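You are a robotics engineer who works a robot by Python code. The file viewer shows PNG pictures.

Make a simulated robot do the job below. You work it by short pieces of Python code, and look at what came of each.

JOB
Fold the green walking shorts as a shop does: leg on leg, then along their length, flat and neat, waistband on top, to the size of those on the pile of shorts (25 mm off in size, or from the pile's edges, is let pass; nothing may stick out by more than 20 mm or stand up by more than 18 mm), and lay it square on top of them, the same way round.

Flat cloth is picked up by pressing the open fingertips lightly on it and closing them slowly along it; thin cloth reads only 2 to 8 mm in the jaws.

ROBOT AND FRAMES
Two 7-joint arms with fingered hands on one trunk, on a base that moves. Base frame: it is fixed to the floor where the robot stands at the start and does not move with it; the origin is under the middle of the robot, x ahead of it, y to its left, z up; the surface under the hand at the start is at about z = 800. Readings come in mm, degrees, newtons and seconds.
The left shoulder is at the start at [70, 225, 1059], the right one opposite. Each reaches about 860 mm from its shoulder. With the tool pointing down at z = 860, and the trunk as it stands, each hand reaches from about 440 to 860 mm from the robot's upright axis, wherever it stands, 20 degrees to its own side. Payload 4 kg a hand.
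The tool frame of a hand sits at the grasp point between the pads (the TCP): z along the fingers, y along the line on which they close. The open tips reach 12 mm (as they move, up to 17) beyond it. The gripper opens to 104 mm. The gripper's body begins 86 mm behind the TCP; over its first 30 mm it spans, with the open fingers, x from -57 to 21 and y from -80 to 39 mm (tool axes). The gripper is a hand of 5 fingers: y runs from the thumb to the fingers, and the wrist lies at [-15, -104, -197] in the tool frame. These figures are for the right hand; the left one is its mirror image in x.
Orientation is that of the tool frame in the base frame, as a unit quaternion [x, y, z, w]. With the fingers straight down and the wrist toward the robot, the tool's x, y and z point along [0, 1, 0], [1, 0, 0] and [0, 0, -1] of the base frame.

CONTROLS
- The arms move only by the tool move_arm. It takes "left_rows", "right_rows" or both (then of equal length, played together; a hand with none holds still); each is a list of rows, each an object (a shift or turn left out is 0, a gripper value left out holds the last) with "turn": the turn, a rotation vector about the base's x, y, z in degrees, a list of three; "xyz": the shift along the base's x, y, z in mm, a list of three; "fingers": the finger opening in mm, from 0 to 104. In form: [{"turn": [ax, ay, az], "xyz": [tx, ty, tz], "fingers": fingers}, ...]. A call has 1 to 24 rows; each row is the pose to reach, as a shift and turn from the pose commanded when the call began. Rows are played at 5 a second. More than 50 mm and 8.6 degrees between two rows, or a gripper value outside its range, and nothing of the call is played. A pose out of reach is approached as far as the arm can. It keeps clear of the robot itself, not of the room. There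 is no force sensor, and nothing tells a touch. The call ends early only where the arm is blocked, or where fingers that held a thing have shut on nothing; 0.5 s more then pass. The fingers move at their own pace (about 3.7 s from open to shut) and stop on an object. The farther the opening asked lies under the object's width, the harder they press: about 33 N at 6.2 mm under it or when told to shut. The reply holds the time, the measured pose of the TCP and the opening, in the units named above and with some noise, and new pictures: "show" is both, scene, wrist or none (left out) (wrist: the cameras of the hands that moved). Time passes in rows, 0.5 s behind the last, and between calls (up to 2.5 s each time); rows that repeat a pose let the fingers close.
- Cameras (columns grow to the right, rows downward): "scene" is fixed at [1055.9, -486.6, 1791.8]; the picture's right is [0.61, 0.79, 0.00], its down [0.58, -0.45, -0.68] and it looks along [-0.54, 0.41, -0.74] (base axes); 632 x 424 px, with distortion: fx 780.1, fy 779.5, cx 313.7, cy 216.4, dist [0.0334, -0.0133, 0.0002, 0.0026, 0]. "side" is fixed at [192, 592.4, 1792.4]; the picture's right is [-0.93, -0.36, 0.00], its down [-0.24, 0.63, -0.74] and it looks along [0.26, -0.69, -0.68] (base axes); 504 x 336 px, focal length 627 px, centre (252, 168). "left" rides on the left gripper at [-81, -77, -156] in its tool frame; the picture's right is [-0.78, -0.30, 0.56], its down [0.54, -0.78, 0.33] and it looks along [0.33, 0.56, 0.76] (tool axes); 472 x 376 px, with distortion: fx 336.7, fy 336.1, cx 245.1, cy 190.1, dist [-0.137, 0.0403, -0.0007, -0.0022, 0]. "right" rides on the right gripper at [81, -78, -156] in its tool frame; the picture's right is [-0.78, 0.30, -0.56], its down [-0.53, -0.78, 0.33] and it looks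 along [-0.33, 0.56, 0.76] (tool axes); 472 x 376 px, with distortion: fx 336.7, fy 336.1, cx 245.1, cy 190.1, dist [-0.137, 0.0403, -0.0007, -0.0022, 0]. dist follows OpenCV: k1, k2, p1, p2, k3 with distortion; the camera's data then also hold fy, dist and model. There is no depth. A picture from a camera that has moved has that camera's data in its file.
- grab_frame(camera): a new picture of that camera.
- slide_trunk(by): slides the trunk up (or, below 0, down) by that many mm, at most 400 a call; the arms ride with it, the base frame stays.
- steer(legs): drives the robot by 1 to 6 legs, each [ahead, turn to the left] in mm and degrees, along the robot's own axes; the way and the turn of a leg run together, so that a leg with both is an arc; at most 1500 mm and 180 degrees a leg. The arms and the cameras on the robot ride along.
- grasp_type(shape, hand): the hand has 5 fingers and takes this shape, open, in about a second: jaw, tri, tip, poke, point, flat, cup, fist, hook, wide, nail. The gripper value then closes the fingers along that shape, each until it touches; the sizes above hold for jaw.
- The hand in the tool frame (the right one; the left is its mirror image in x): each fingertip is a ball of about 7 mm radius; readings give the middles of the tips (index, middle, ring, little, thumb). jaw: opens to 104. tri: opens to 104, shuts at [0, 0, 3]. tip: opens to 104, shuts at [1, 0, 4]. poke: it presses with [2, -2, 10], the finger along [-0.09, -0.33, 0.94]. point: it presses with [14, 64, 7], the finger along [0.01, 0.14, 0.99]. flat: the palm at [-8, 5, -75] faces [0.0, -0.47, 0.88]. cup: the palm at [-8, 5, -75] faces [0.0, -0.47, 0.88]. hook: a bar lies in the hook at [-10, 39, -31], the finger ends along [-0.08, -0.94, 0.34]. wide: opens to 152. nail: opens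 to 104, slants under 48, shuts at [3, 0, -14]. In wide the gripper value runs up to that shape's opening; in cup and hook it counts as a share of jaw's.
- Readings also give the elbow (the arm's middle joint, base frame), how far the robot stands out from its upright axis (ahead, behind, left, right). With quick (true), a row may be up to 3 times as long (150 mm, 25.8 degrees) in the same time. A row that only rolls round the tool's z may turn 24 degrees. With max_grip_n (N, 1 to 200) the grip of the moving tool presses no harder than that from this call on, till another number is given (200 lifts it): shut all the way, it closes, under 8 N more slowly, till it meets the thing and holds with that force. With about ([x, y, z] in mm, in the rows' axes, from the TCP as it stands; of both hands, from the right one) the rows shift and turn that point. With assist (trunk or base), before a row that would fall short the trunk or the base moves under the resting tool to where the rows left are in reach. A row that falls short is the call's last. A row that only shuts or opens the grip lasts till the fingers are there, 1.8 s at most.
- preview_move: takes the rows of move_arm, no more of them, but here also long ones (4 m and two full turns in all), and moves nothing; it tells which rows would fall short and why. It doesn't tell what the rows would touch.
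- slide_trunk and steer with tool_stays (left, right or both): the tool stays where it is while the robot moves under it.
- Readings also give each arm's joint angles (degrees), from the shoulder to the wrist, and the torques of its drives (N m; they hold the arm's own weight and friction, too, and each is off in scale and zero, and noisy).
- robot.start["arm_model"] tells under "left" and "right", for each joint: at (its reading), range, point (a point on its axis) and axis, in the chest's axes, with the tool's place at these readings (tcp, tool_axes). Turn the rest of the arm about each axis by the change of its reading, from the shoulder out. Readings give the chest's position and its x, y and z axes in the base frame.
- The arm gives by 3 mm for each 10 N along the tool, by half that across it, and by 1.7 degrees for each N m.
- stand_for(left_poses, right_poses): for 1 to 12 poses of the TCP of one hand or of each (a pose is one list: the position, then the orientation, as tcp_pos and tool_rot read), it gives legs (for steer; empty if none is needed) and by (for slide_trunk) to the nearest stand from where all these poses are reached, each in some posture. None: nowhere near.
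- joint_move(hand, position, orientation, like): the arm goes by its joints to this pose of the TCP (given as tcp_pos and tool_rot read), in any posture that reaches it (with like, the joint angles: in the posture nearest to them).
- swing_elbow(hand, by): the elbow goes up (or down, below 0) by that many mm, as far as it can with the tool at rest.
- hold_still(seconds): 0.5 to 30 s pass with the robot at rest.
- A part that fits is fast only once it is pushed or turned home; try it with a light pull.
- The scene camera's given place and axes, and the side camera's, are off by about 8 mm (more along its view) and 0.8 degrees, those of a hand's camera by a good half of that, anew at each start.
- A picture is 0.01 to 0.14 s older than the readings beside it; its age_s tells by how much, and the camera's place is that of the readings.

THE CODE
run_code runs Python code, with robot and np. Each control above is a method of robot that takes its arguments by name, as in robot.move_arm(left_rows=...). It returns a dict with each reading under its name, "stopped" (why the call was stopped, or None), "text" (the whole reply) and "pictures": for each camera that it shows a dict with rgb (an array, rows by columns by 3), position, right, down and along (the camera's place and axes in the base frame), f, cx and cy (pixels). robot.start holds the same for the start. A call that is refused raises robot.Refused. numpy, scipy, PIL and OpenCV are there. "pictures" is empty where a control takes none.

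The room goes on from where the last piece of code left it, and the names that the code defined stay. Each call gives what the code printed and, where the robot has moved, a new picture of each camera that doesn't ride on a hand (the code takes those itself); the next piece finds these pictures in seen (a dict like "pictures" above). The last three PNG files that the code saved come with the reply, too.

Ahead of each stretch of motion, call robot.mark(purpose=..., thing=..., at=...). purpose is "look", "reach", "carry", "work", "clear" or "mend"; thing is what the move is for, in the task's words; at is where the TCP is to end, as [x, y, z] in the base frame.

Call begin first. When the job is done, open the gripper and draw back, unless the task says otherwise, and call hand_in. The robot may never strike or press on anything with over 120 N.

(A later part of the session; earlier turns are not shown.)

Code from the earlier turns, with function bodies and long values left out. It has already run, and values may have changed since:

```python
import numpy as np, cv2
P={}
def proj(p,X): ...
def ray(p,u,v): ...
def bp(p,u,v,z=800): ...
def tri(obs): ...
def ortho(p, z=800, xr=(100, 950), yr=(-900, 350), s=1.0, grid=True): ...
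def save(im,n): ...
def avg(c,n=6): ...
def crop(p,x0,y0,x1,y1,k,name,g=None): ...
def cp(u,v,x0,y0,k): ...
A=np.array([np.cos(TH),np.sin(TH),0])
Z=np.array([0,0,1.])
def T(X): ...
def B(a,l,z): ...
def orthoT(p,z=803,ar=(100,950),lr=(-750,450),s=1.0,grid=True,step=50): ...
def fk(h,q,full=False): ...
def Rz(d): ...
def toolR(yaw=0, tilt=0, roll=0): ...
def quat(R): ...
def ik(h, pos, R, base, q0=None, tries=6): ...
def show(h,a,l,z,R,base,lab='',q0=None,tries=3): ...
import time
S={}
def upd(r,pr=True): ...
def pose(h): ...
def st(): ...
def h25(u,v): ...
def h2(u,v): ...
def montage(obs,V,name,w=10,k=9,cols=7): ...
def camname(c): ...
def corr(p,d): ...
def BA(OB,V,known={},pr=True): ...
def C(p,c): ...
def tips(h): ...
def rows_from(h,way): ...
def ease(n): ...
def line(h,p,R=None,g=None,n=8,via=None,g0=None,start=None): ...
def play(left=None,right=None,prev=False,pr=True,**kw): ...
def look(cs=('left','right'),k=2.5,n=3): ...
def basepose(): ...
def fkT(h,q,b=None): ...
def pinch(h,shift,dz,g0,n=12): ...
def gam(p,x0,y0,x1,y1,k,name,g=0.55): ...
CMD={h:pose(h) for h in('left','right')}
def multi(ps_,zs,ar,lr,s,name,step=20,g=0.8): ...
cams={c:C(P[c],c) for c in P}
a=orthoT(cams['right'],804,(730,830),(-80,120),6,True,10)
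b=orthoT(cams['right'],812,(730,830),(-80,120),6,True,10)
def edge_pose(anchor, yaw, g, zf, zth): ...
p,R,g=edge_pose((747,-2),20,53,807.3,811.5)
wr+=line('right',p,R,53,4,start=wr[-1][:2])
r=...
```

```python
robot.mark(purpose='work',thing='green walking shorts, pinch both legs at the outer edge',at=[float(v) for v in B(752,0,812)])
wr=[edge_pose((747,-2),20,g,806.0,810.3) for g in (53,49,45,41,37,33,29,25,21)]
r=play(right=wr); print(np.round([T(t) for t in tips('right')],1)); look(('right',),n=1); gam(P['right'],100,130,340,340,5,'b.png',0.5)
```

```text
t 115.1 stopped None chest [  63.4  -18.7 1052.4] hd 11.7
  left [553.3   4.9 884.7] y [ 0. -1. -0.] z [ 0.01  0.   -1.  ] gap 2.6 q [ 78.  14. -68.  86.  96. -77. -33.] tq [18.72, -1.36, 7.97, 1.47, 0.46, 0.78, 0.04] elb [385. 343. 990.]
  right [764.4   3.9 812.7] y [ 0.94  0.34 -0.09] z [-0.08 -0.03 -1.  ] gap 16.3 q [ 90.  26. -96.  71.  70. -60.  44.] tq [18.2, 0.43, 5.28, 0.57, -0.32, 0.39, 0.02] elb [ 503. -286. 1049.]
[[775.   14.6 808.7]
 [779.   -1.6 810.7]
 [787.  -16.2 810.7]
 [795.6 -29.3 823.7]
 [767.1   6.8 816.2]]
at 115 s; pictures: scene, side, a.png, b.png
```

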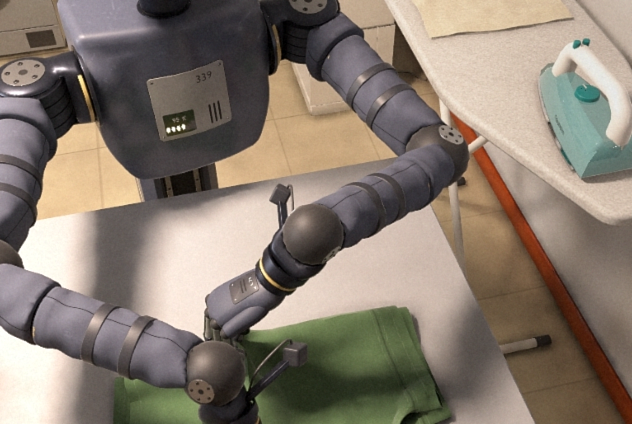

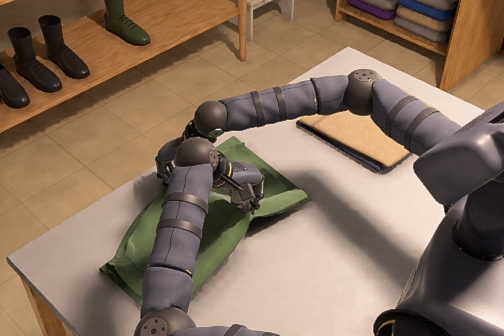

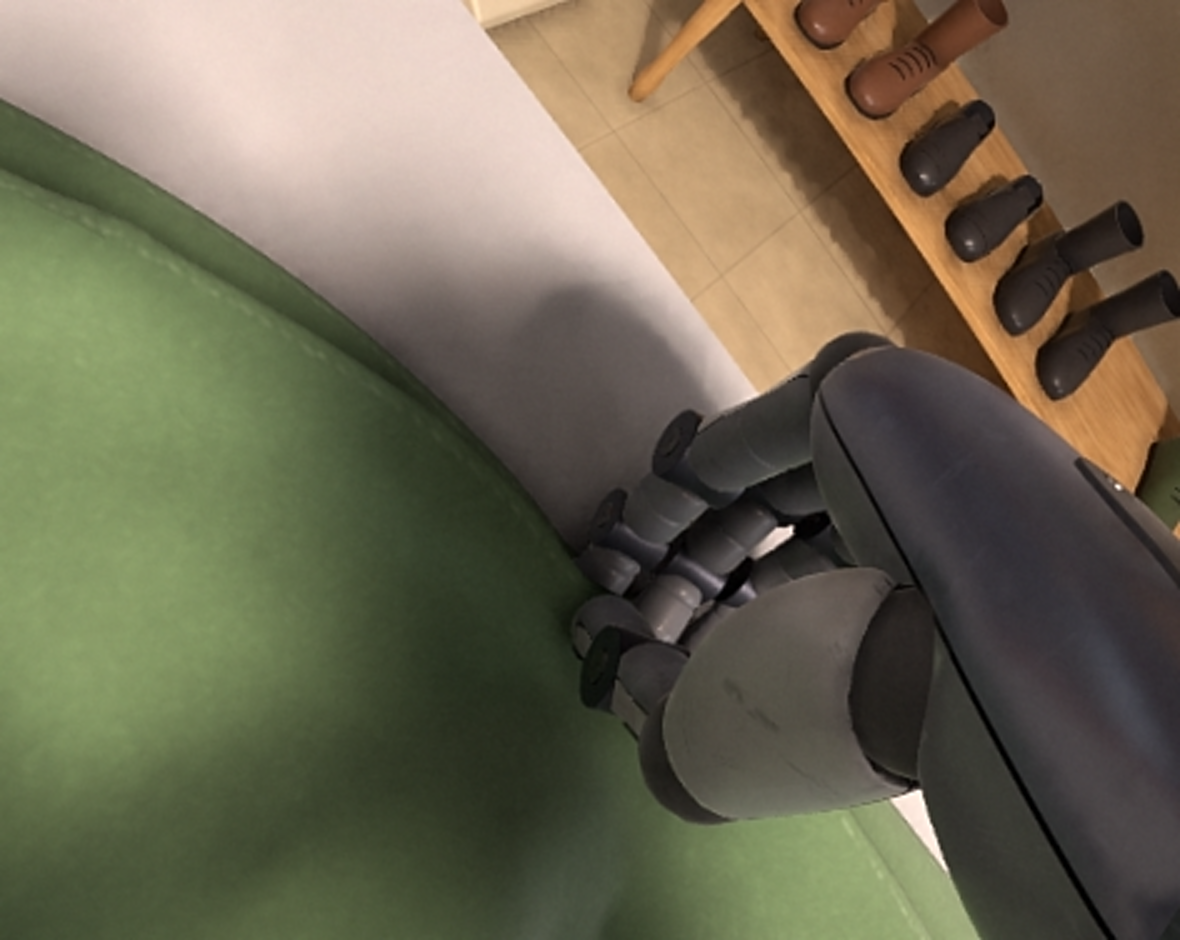

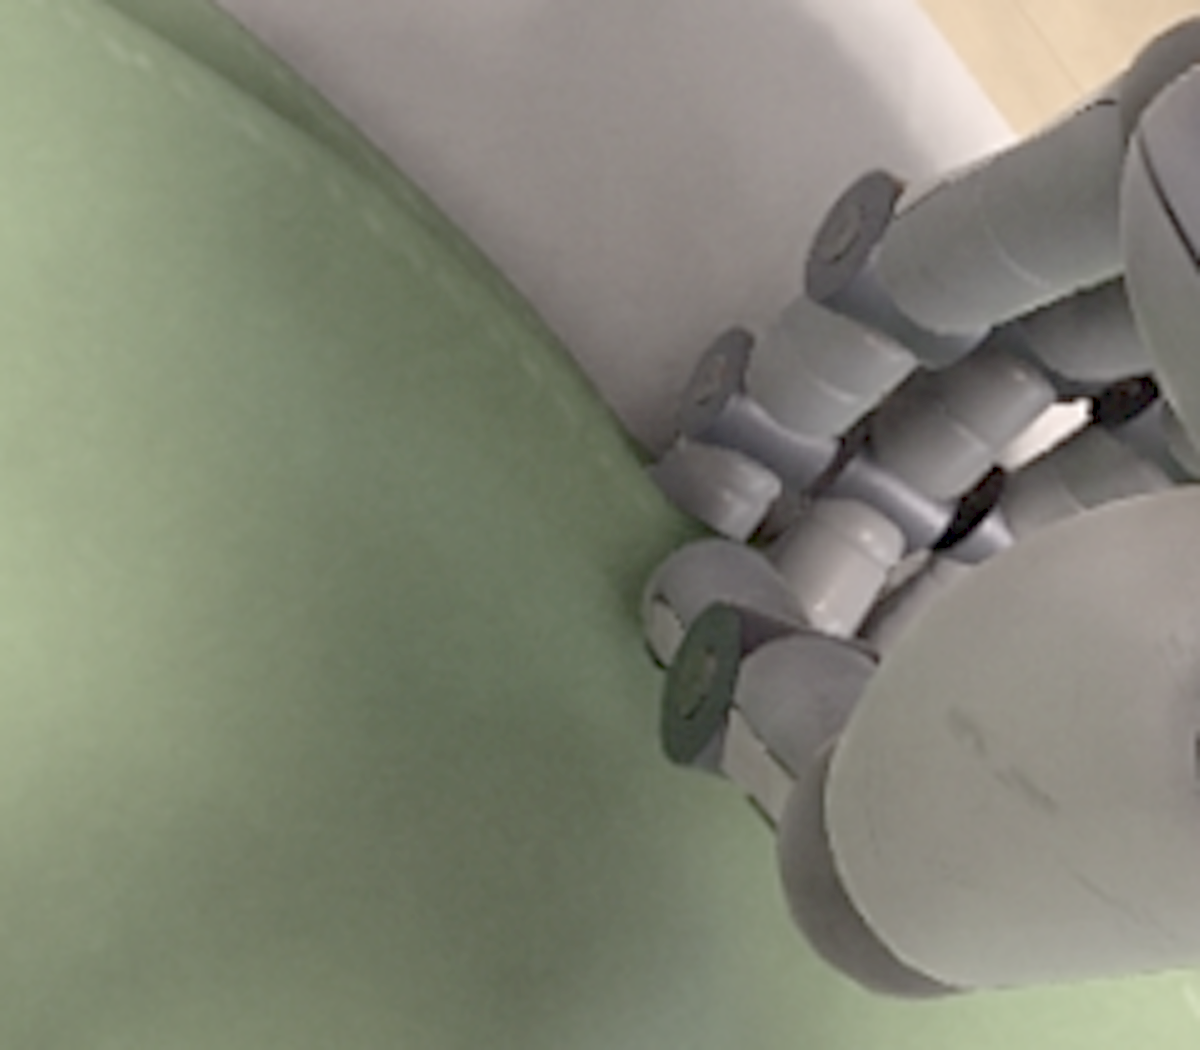

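```python
p,R=CMD['right']; y=R[:,1]*[1,1,0]
wr=[(p-y*s,R,g) for s,g in ((2,16),(4,11),(6,6),(7,0),(7,0),(7,0),(7,0))]
r=play(right=wr); print(np.round([T(t) for t in tips('right')],1),S['right_fingertips'])
r=play(right=line('right',CMD['right'][0]+Z*40-A*3,None,None,6)); print(S['right_fingertips'])
look(('right',),n=1); gam(P['right'],100,130,340,340,5,'b.png',0.5); gam(P['side'],85,120,325,330,5,'c.png',0.8)
```

```text
t 116.8 stopped None chest [  63.5  -18.8 1052.4] hd 11.7
  left [553.3   4.8 884.6] y [ 0. -1. -0.] z [ 0.01  0.   -1.  ] gap 2.6 q [ 78.  14. -68.  86.  96. -77. -33.] tq [18.74, -1.5, 8.04, 1.39, 0.45, 0.74, 0.03] elb [385. 343. 990.]
  right [758.2   1.2 812.9] y [ 0.94  0.34 -0.09] z [-0.08 -0.03 -1.  ] gap 4.8 q [ 90.  27. -96.  73.  70. -60.  45.] tq [16.72, -0.37, 5.16, 0.53, -0.12, 0.29, -0.01] elb [ 501. -293. 1049.]
[[763.3  13.  809.1]
 [768.4  -5.7 810.1]
 [772.7 -21.9 812.9]
 [781.6 -35.6 823.6]
 [758.3   2.5 813.7]] [[9.3, 9.1, 3.0], [-10.0, 7.5, 2.2], [-26.7, 5.7, -0.5], [-42.6, 8.4, -11.5], [1.1, 0.5, -0.8]]
t 118.4 stopped None chest [  63.6  -18.5 1051.7] hd 11.7
  left [553.4   5.  884.6] y [ 0. -1. -0.] z [ 0.01  0.   -1.  ] gap 2.6 q [ 78.  14. -68.  86.  96. -77. -33.] tq [19.14, -1.84, 8.22, 1.41, 0.45, 0.73, 0.04] elb [385. 343. 990.]
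  right [754.4   2.4 851.5] y [ 0.94  0.34 -0.09] z [-0.08 -0.03 -1.  ] gap 4.8 q [ 94.  28. -95.  75.  72. -64.  44.] tq [18.37, 0.02, 6.23, -0.49, -0.48, 0.53, 0.03] elb [ 500. -295. 1069.]
[[10.3, 8.9, 3.0], [-10.0, 7.5, 2.2], [-26.7, 5.7, -0.5], [-42.6, 8.4, -11.5], [1.1, 0.5, -0.8]]
at 118 s; pictures: scene, side, a.png, b.png, c.png
```

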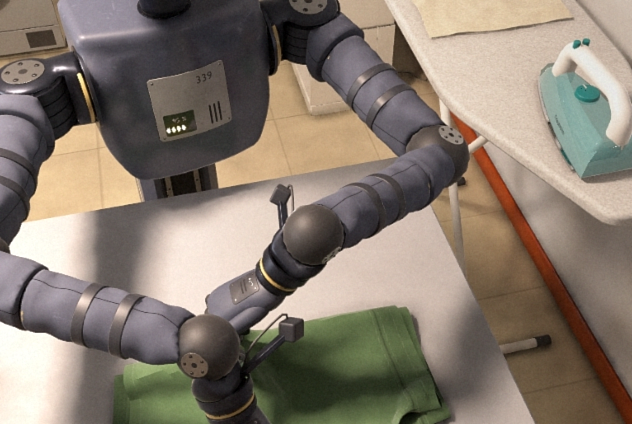

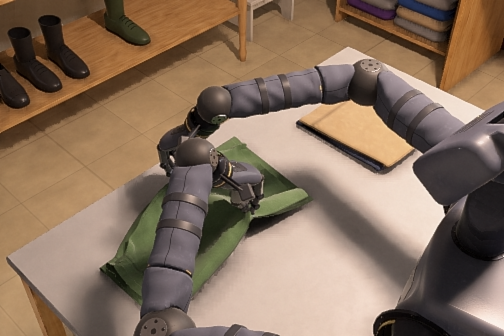

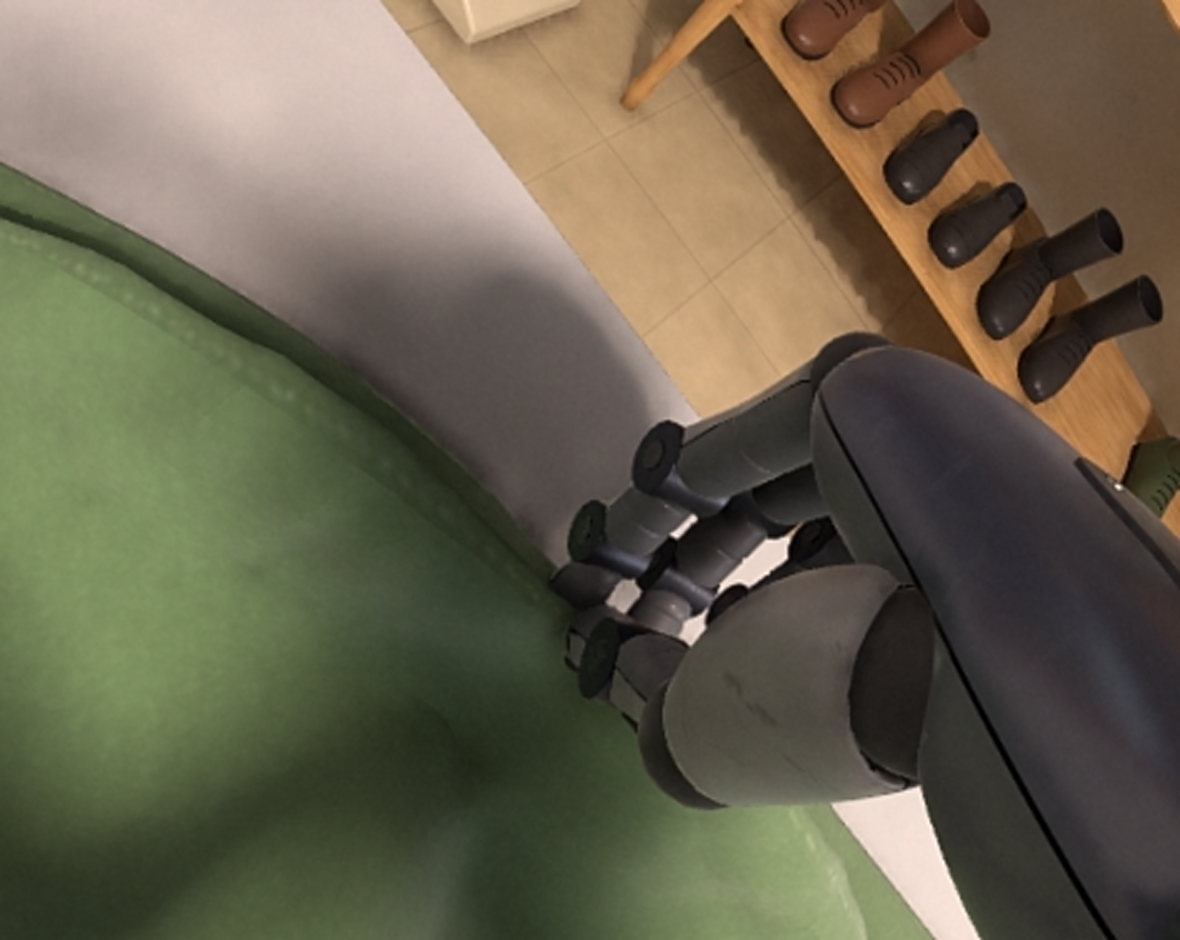

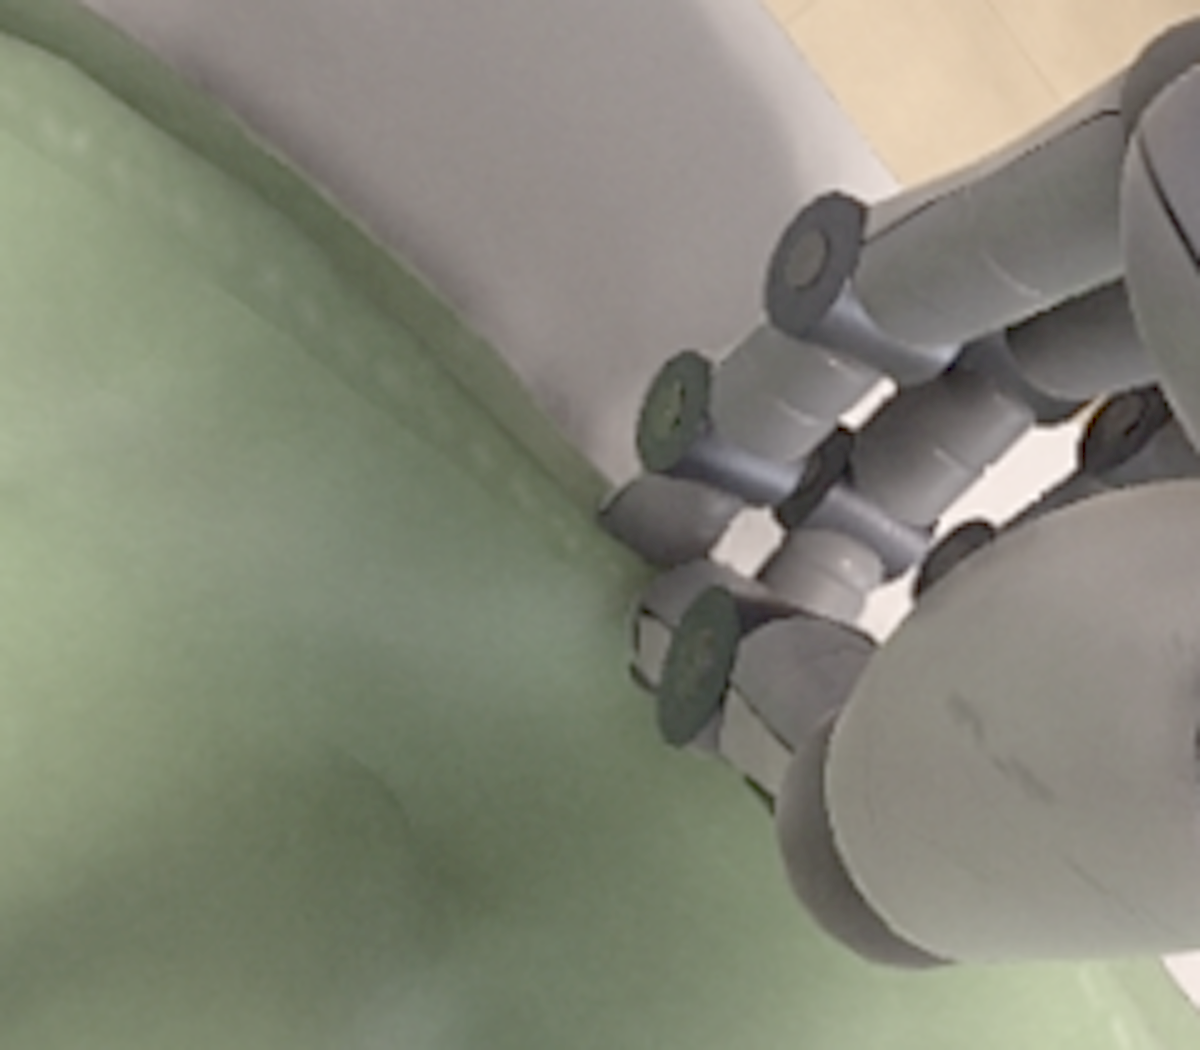

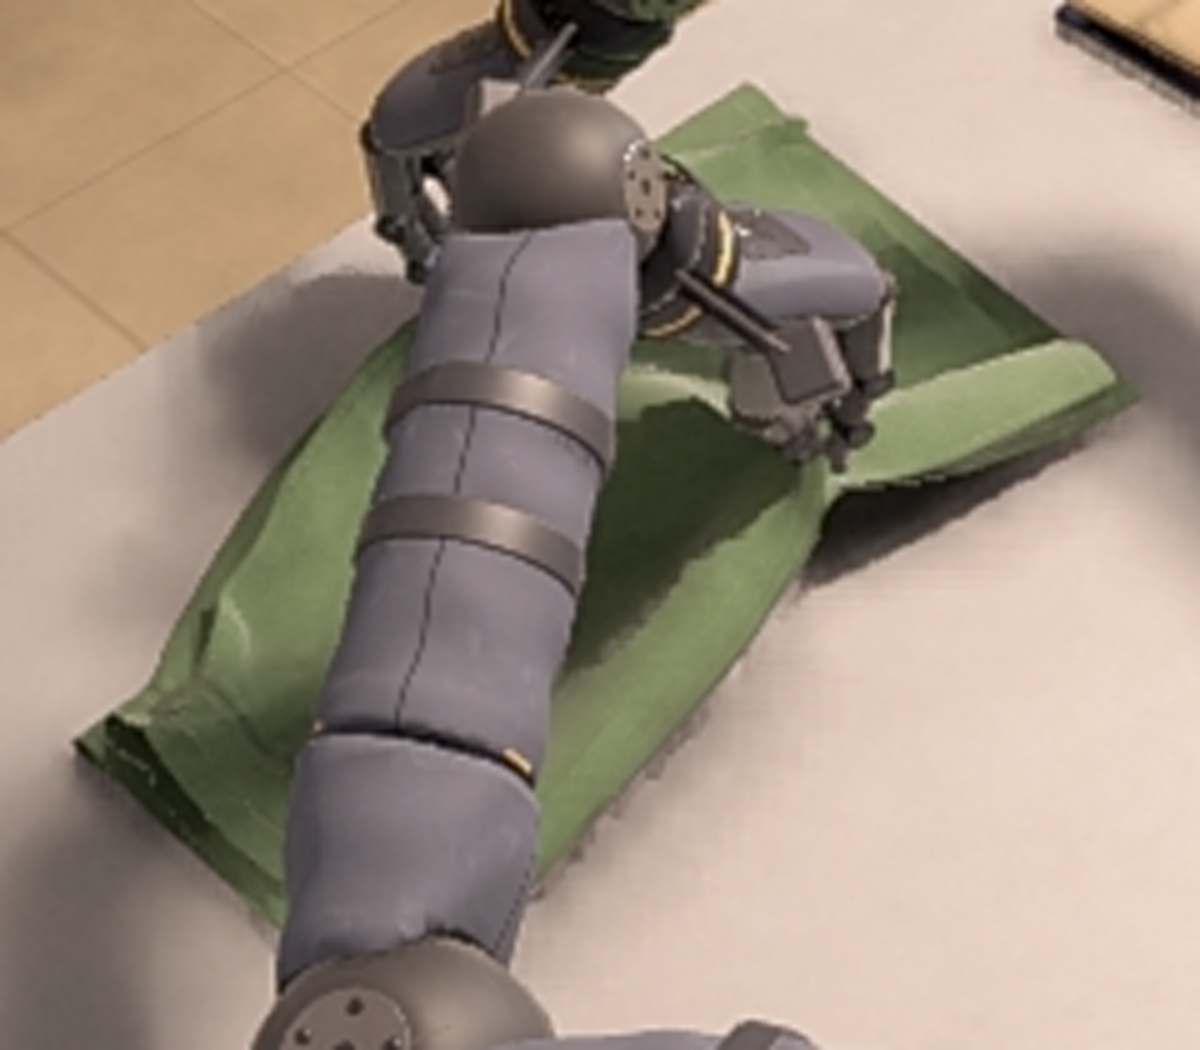

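```python
robot.mark(purpose='work',thing='green walking shorts, fold along their length',at=[float(v) for v in B(765,3,960)])
wl=line('left',B(530,5,965),None,None,10); wr=line('right',B(765,3,960),toolR(15,-12),None,10,via=B(768,3,890))
r=play(wl,wr,prev=True)
if 'every row' in r['text']:
    r=play(wl,wr); print(S['left_fingertips'],S['right_fingertips']); look(n=1); gam(P['side'],85,100,345,330,4.6,'c.png',0.8)
```

```text
every row is in reach
left fingertips at the last pose, as now bent (base frame): [[479.0, -208.0, 961.0], [497.0, -217.0, 961.0], [514.0, -217.0, 964.0], [527.0, -224.0, 977.0], [490.0, -207.0, 967.0]]
right fingertips at the last pose, as now bent (base frame): [[715.0, -287.0, 955.0], [711.0, -307.0, 956.0], [707.0, -323.0, 959.0], [710.0, -340.0, 970.0], [707.0, -295.0, 961.0]]
t 121.5 stopped None chest [  63.9  -18.6 1052.1] hd 11.7
  left [530.1   4.4 965.3] y [ 0. -1. -0.] z [ 0.01  0.   -1.  ] gap 2.6 q [ 84.  14. -63.  90. 101. -83. -26.] tq [18.95, -1.56, 8.02, 0.75, 0.52, 0.8, 0.11] elb [ 391.  344. 1030.]
  right [765.3   3.3 959.5] y [ 0.94  0.25 -0.21] z [-0.2  -0.05 -0.98] gap 4.4 q [102.  19. -90.  58.  84. -79.  36.] tq [19.77, 0.98, 5.5, -0.51, -0.46, 0.56, 0.01] elb [ 501. -250. 1121.]
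[[-7.4, 8.3, 4.3], [12.3, 11.2, 4.3], [28.7, 3.3, 1.4], [42.1, 5.3, -11.7], [2.1, 4.5, -2.4]] [[10.3, 8.9, 3.0], [-10.0, 7.5, 2.2], [-26.7, 5.7, -0.5], [-42.6, 8.4, -11.5], [1.8, 0.8, -1.5]]
at 122 s; pictures: scene, side, a.png, b.png, c.png
```

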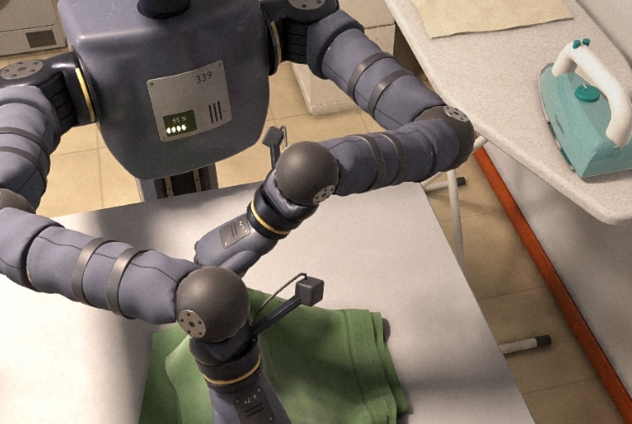

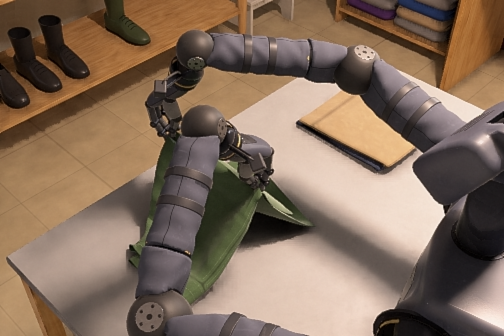

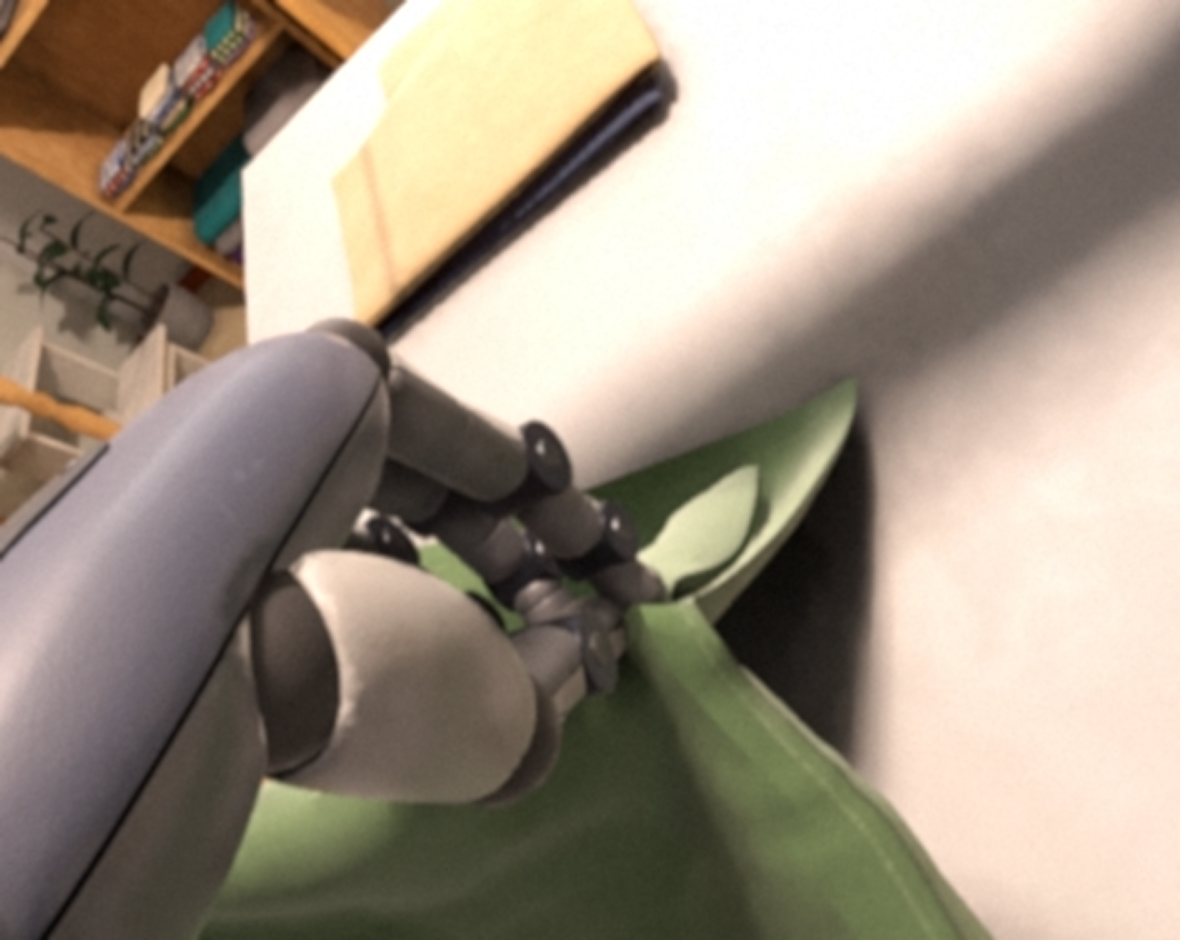

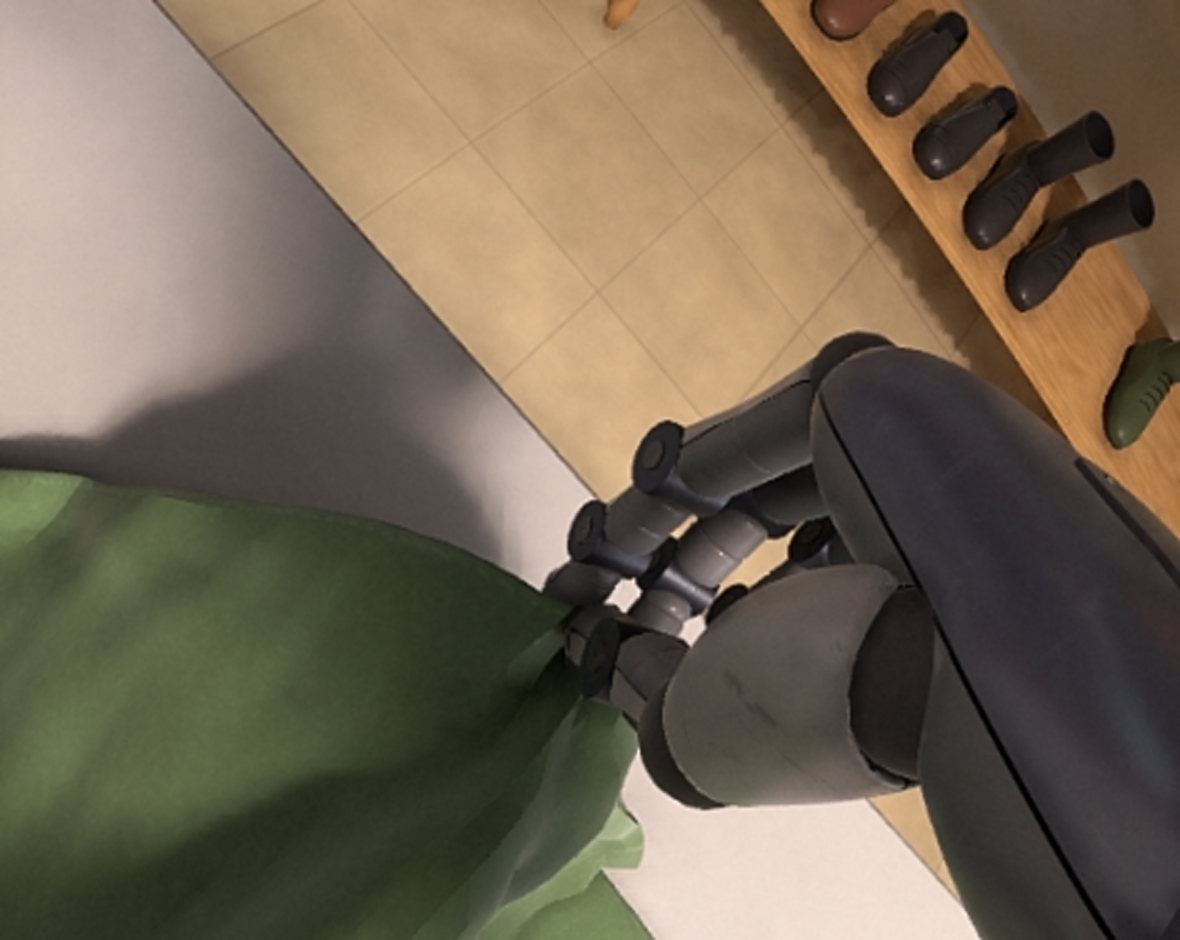

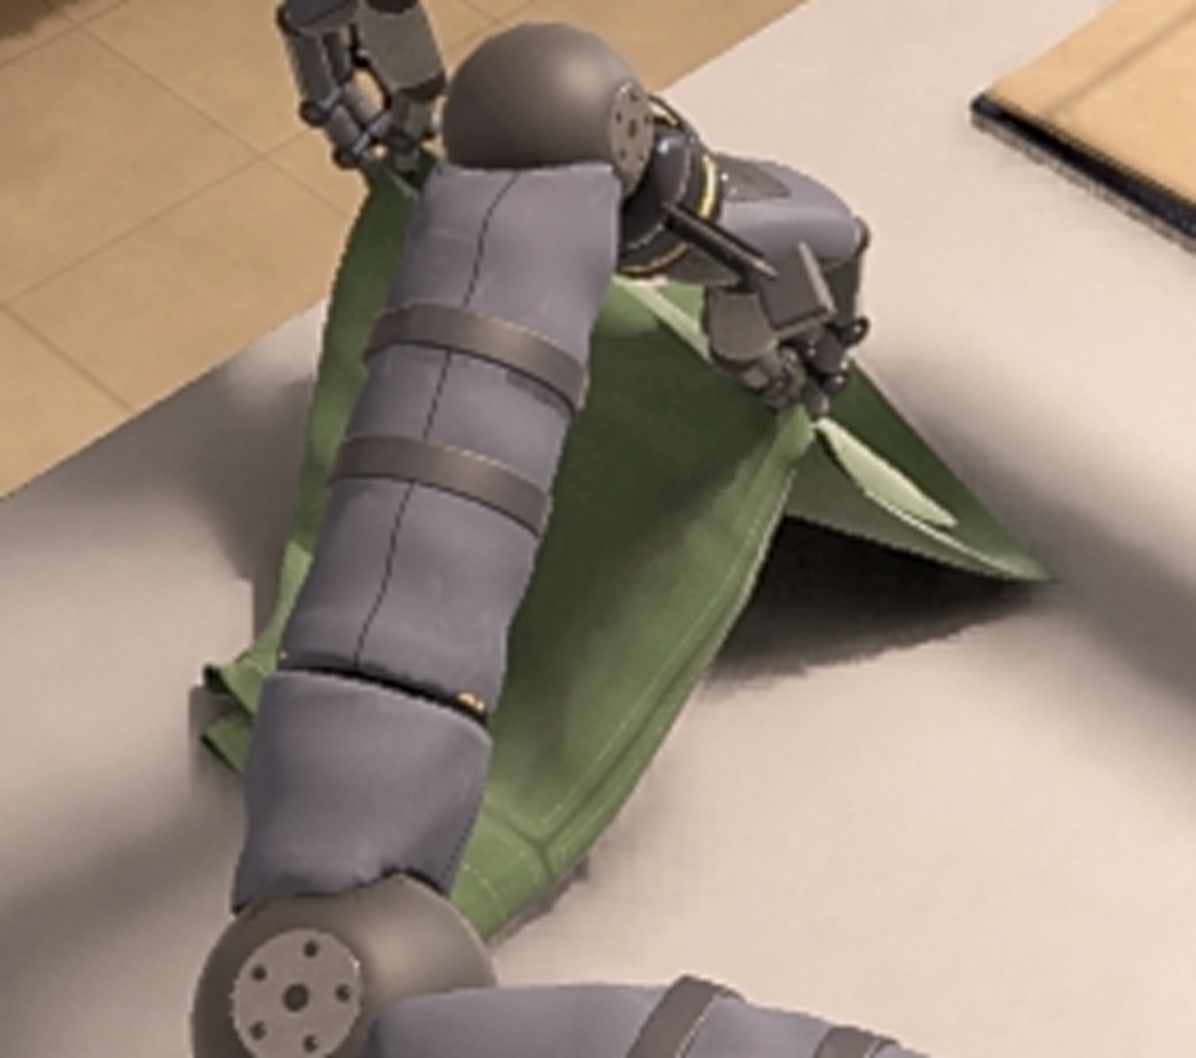

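```python
robot.mark(purpose='work',thing='green walking shorts, fold along their length',at=[float(v) for v in B(765,3,1140)])
r=upd(robot.slide_trunk(by=180)); CMD={h:pose(h) for h in('left','right')}
look(n=1); gam(P['side'],60,30,345,330,3.5,'c.png',0.8)
```

```text
t 124.5 stopped None chest [  64.6  -18.5 1232.7] hd 11.7
  left [ 530.9    4.7 1144.2] y [ 0. -1. -0.] z [ 0.01  0.   -1.  ] gap 2.6 q [ 85.  14. -64.  90. 101. -82. -26.] tq [19.3, -1.49, 8.63, 0.25, 0.58, 0.76, 0.05] elb [ 390.  346. 1213.]
  right [ 765.9    3.  1138.4] y [ 0.94  0.25 -0.21] z [-0.2  -0.05 -0.98] gap 4.4 q [102.  20. -91.  58.  84. -79.  36.] tq [20.34, 0.92, 5.64, -0.57, -0.45, 0.51, 0.04] elb [ 500. -251. 1301.]
at 127 s; pictures: scene, side, a.png, b.png, c.png
```

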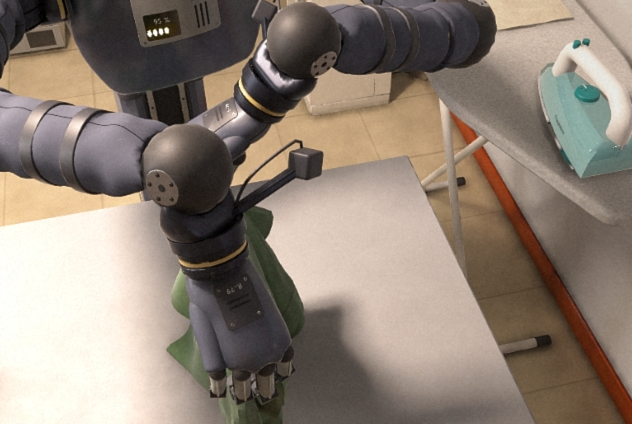

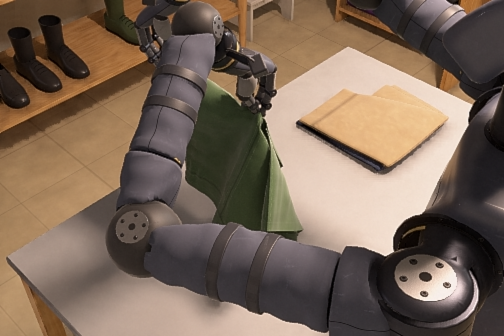

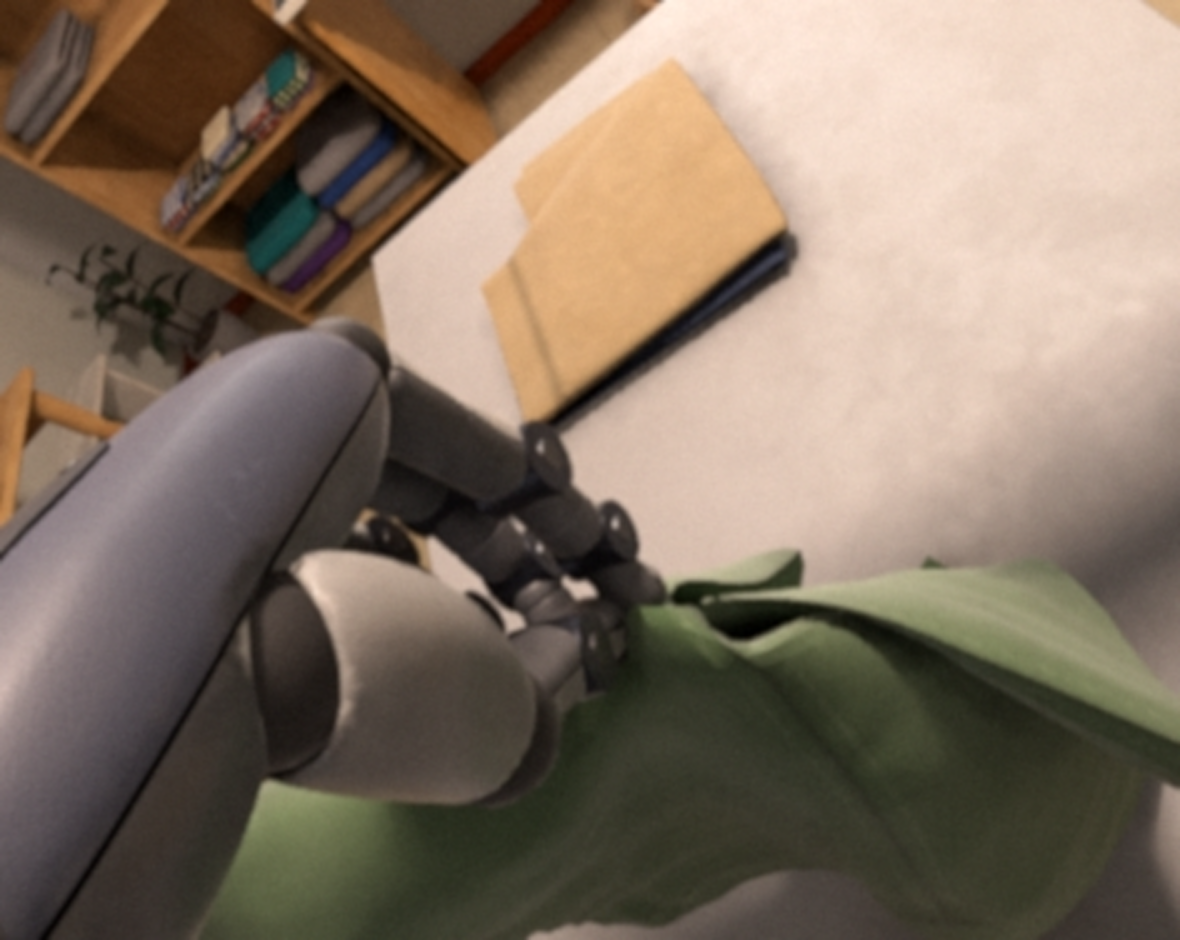

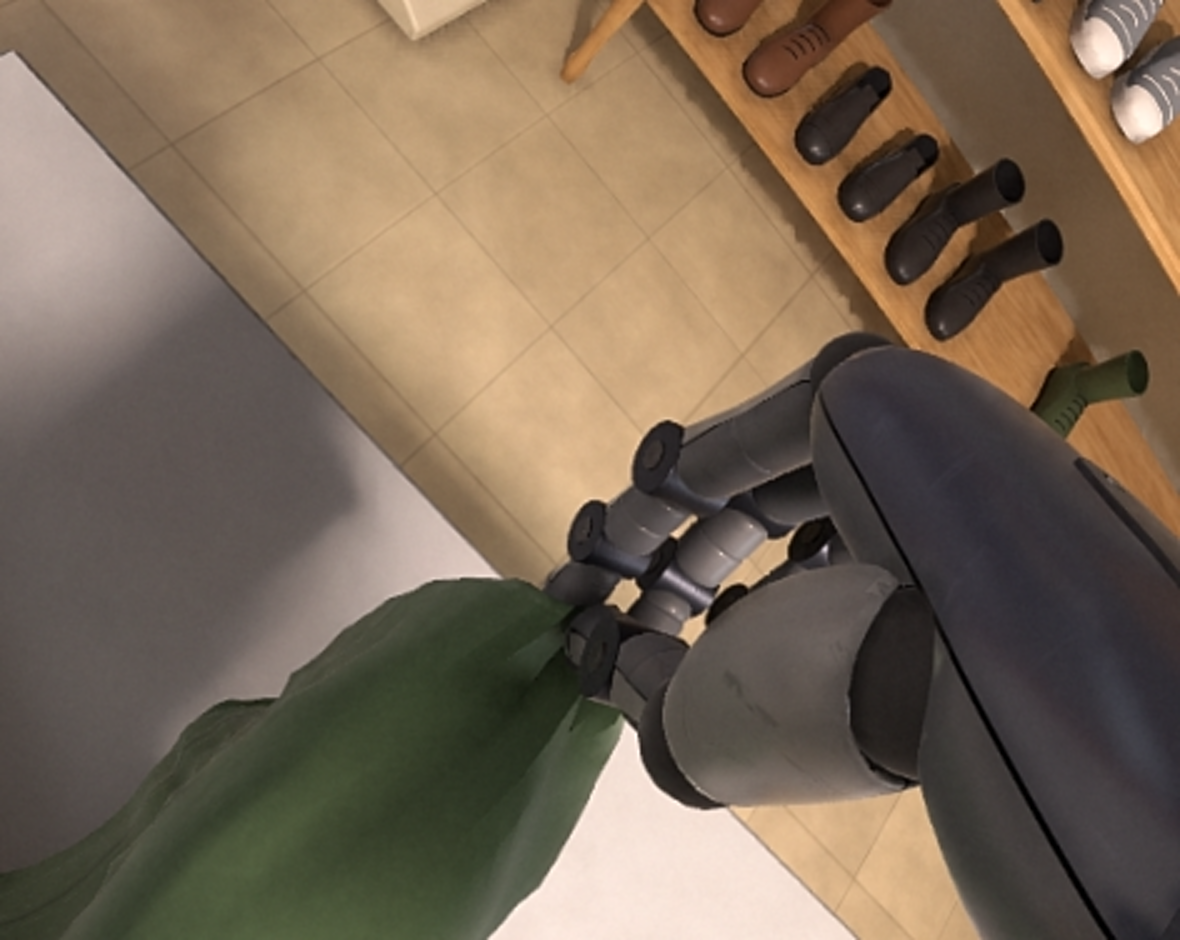

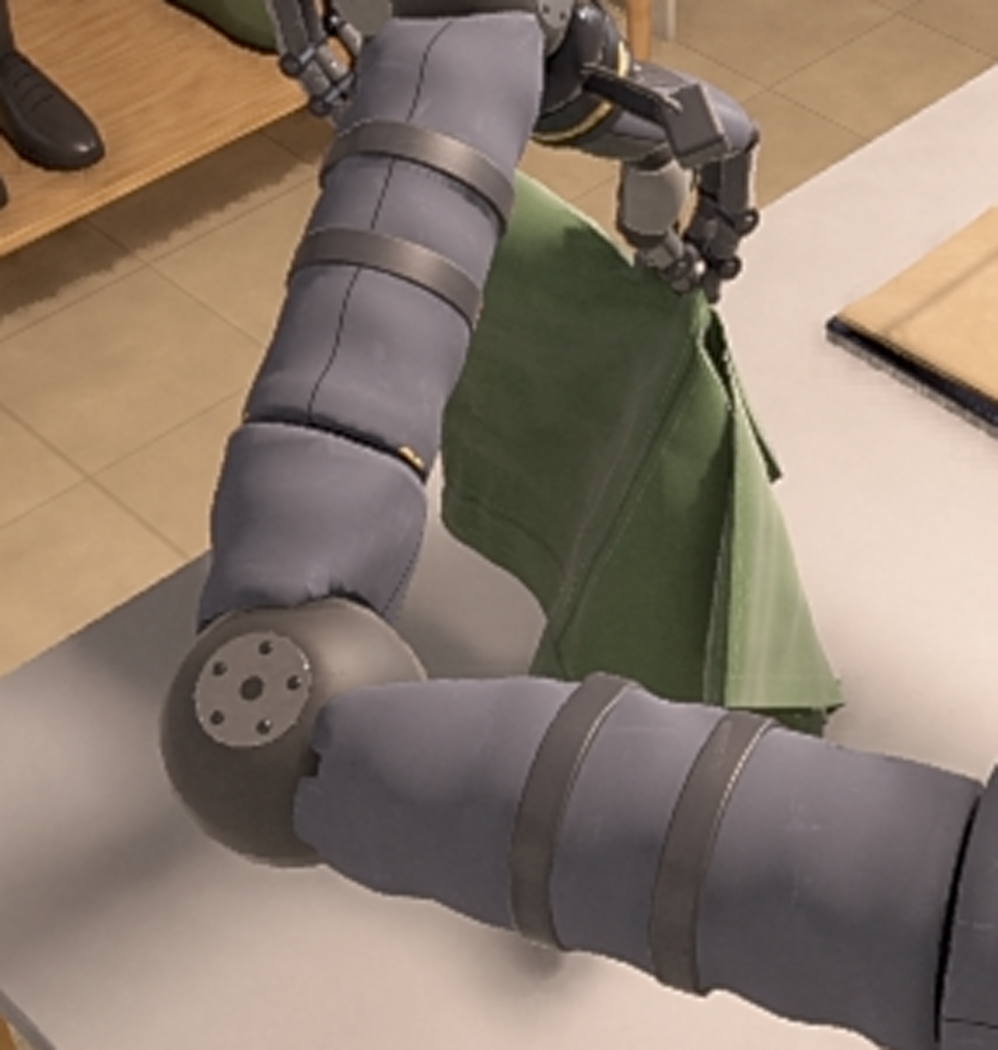

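```python
import os
print('elapsed min',(time.time()-os.path.getmtime('raw0_scene.png'))/60)
def pair(pl,ang,d=235,Rl0=CMD['left'][1],Rr0=CMD['right'][1],dz=-5):
    u=Rz(ang)@A
    return (pl,Rz(ang)@Rl0),(pl+u*d+Z*dz,Rz(ang)@Rr0)
def pairpath(p0,a0,p1,a1,n,via=None,**kw):
    wl=[];wr=[]
    for s in ease(n):
        q=p0+(p1-p0)*s if via is None else (1-s)**2*p0+2*s*(1-s)*via+s*s*p1
        l_,r_=pair(q,a0+(a1-a0)*s,**kw); wl.append((*l_,None)); wr.append((*r_,None))
    return wl,wr
wl,wr=pairpath(CMD['left'][0],0,B(420,240,1165),-45,12,via=B(490,110,1185))
w2l,w2r=pairpath(B(420,240,1165),-45,B(400,-140,850),-45,12)
r=play(wl+w2l,wr+w2r,prev=True)
```

```text
elapsed min 109.37554822365443
every row is in reach
left fingertips at the last pose, as now bent (base frame): [[302.0, -281.0, 847.0], [307.0, -300.0, 847.0], [320.0, -312.0, 850.0], [324.0, -327.0, 863.0], [310.0, -288.0, 853.0]]
right fingertips at the last pose, as now bent (base frame): [[413.0, -503.0, 842.0], [397.0, -514.0, 843.0], [383.0, -523.0, 845.0], [372.0, -537.0, 857.0], [403.0, -502.0, 847.0]]
at 129 s; pictures: scene, side
```

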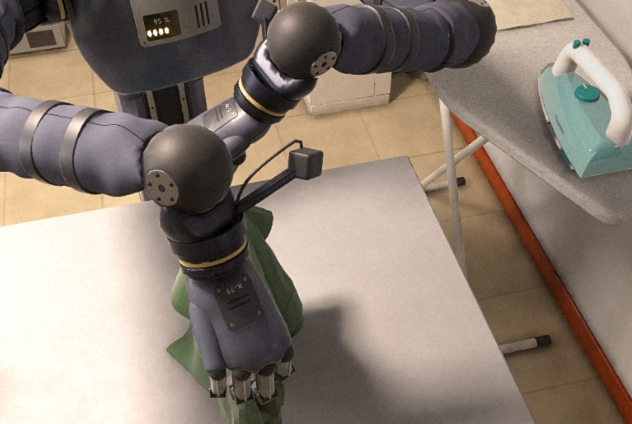

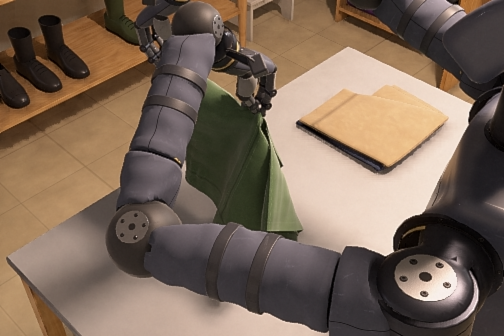

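```python
robot.mark(purpose='mend',thing='green walking shorts, lay down to spread again',at=[float(v) for v in B(566,-306,845)])
r=play(wl,wr)
a1l,a1r=pairpath(B(420,240,1165),-45,B(412,60,1010),-45,10,via=B(418,200,1085))
r=play(a1l,a1r); look(n=1); gam(P['side'],0,60,400,336,3,'c.png',0.8)
```

```text
t 132.2 stopped None chest [  64.1  -18.5 1231.7] hd 11.7
  left [ 419.4  240.1 1165.3] y [-0.7  -0.71  0.  ] z [ 0. -0. -1.] gap 2.2 q [  90.   45.  -66.   99.  133. -110.  -77.] tq [15.8, -1.01, 7.41, -1.0, 0.8, 0.15, 0.06] elb [ 282.  482. 1239.]
  right [ 584.8   74.3 1161.3] y [ 0.85 -0.49 -0.21] z [-0.18  0.11 -0.98] gap 4.4 q [ 114.   13.  -96.   87.   91. -101.  113.] tq [16.86, 2.55, 5.78, -2.27, -0.64, -0.26, 0.01] elb [ 481. -216. 1363.]
t 135.6 stopped None chest [  63.8  -18.4 1232.3] hd 11.7
  left [ 411.7   59.1 1011.4] y [-0.7  -0.71  0.  ] z [ 0. -0. -1.] gap 2.2 q [ 76.  25. -78. 105. 114. -84. -68.] tq [16.69, -1.08, 7.85, 0.72, 0.76, 0.3, 0.0] elb [ 354.  396. 1165.]
  right [ 577.3 -106.5 1006.6] y [ 0.85 -0.49 -0.21] z [-0.18  0.11 -0.98] gap 4.4 q [ 104.   44. -109.  118.   72.  -88.  116.] tq [13.88, -0.4, 5.59, -0.48, -0.73, -0.26, -0.03] elb [ 460. -388. 1287.]
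at 137 s; pictures: scene, side, a.png, b.png, c.png
```

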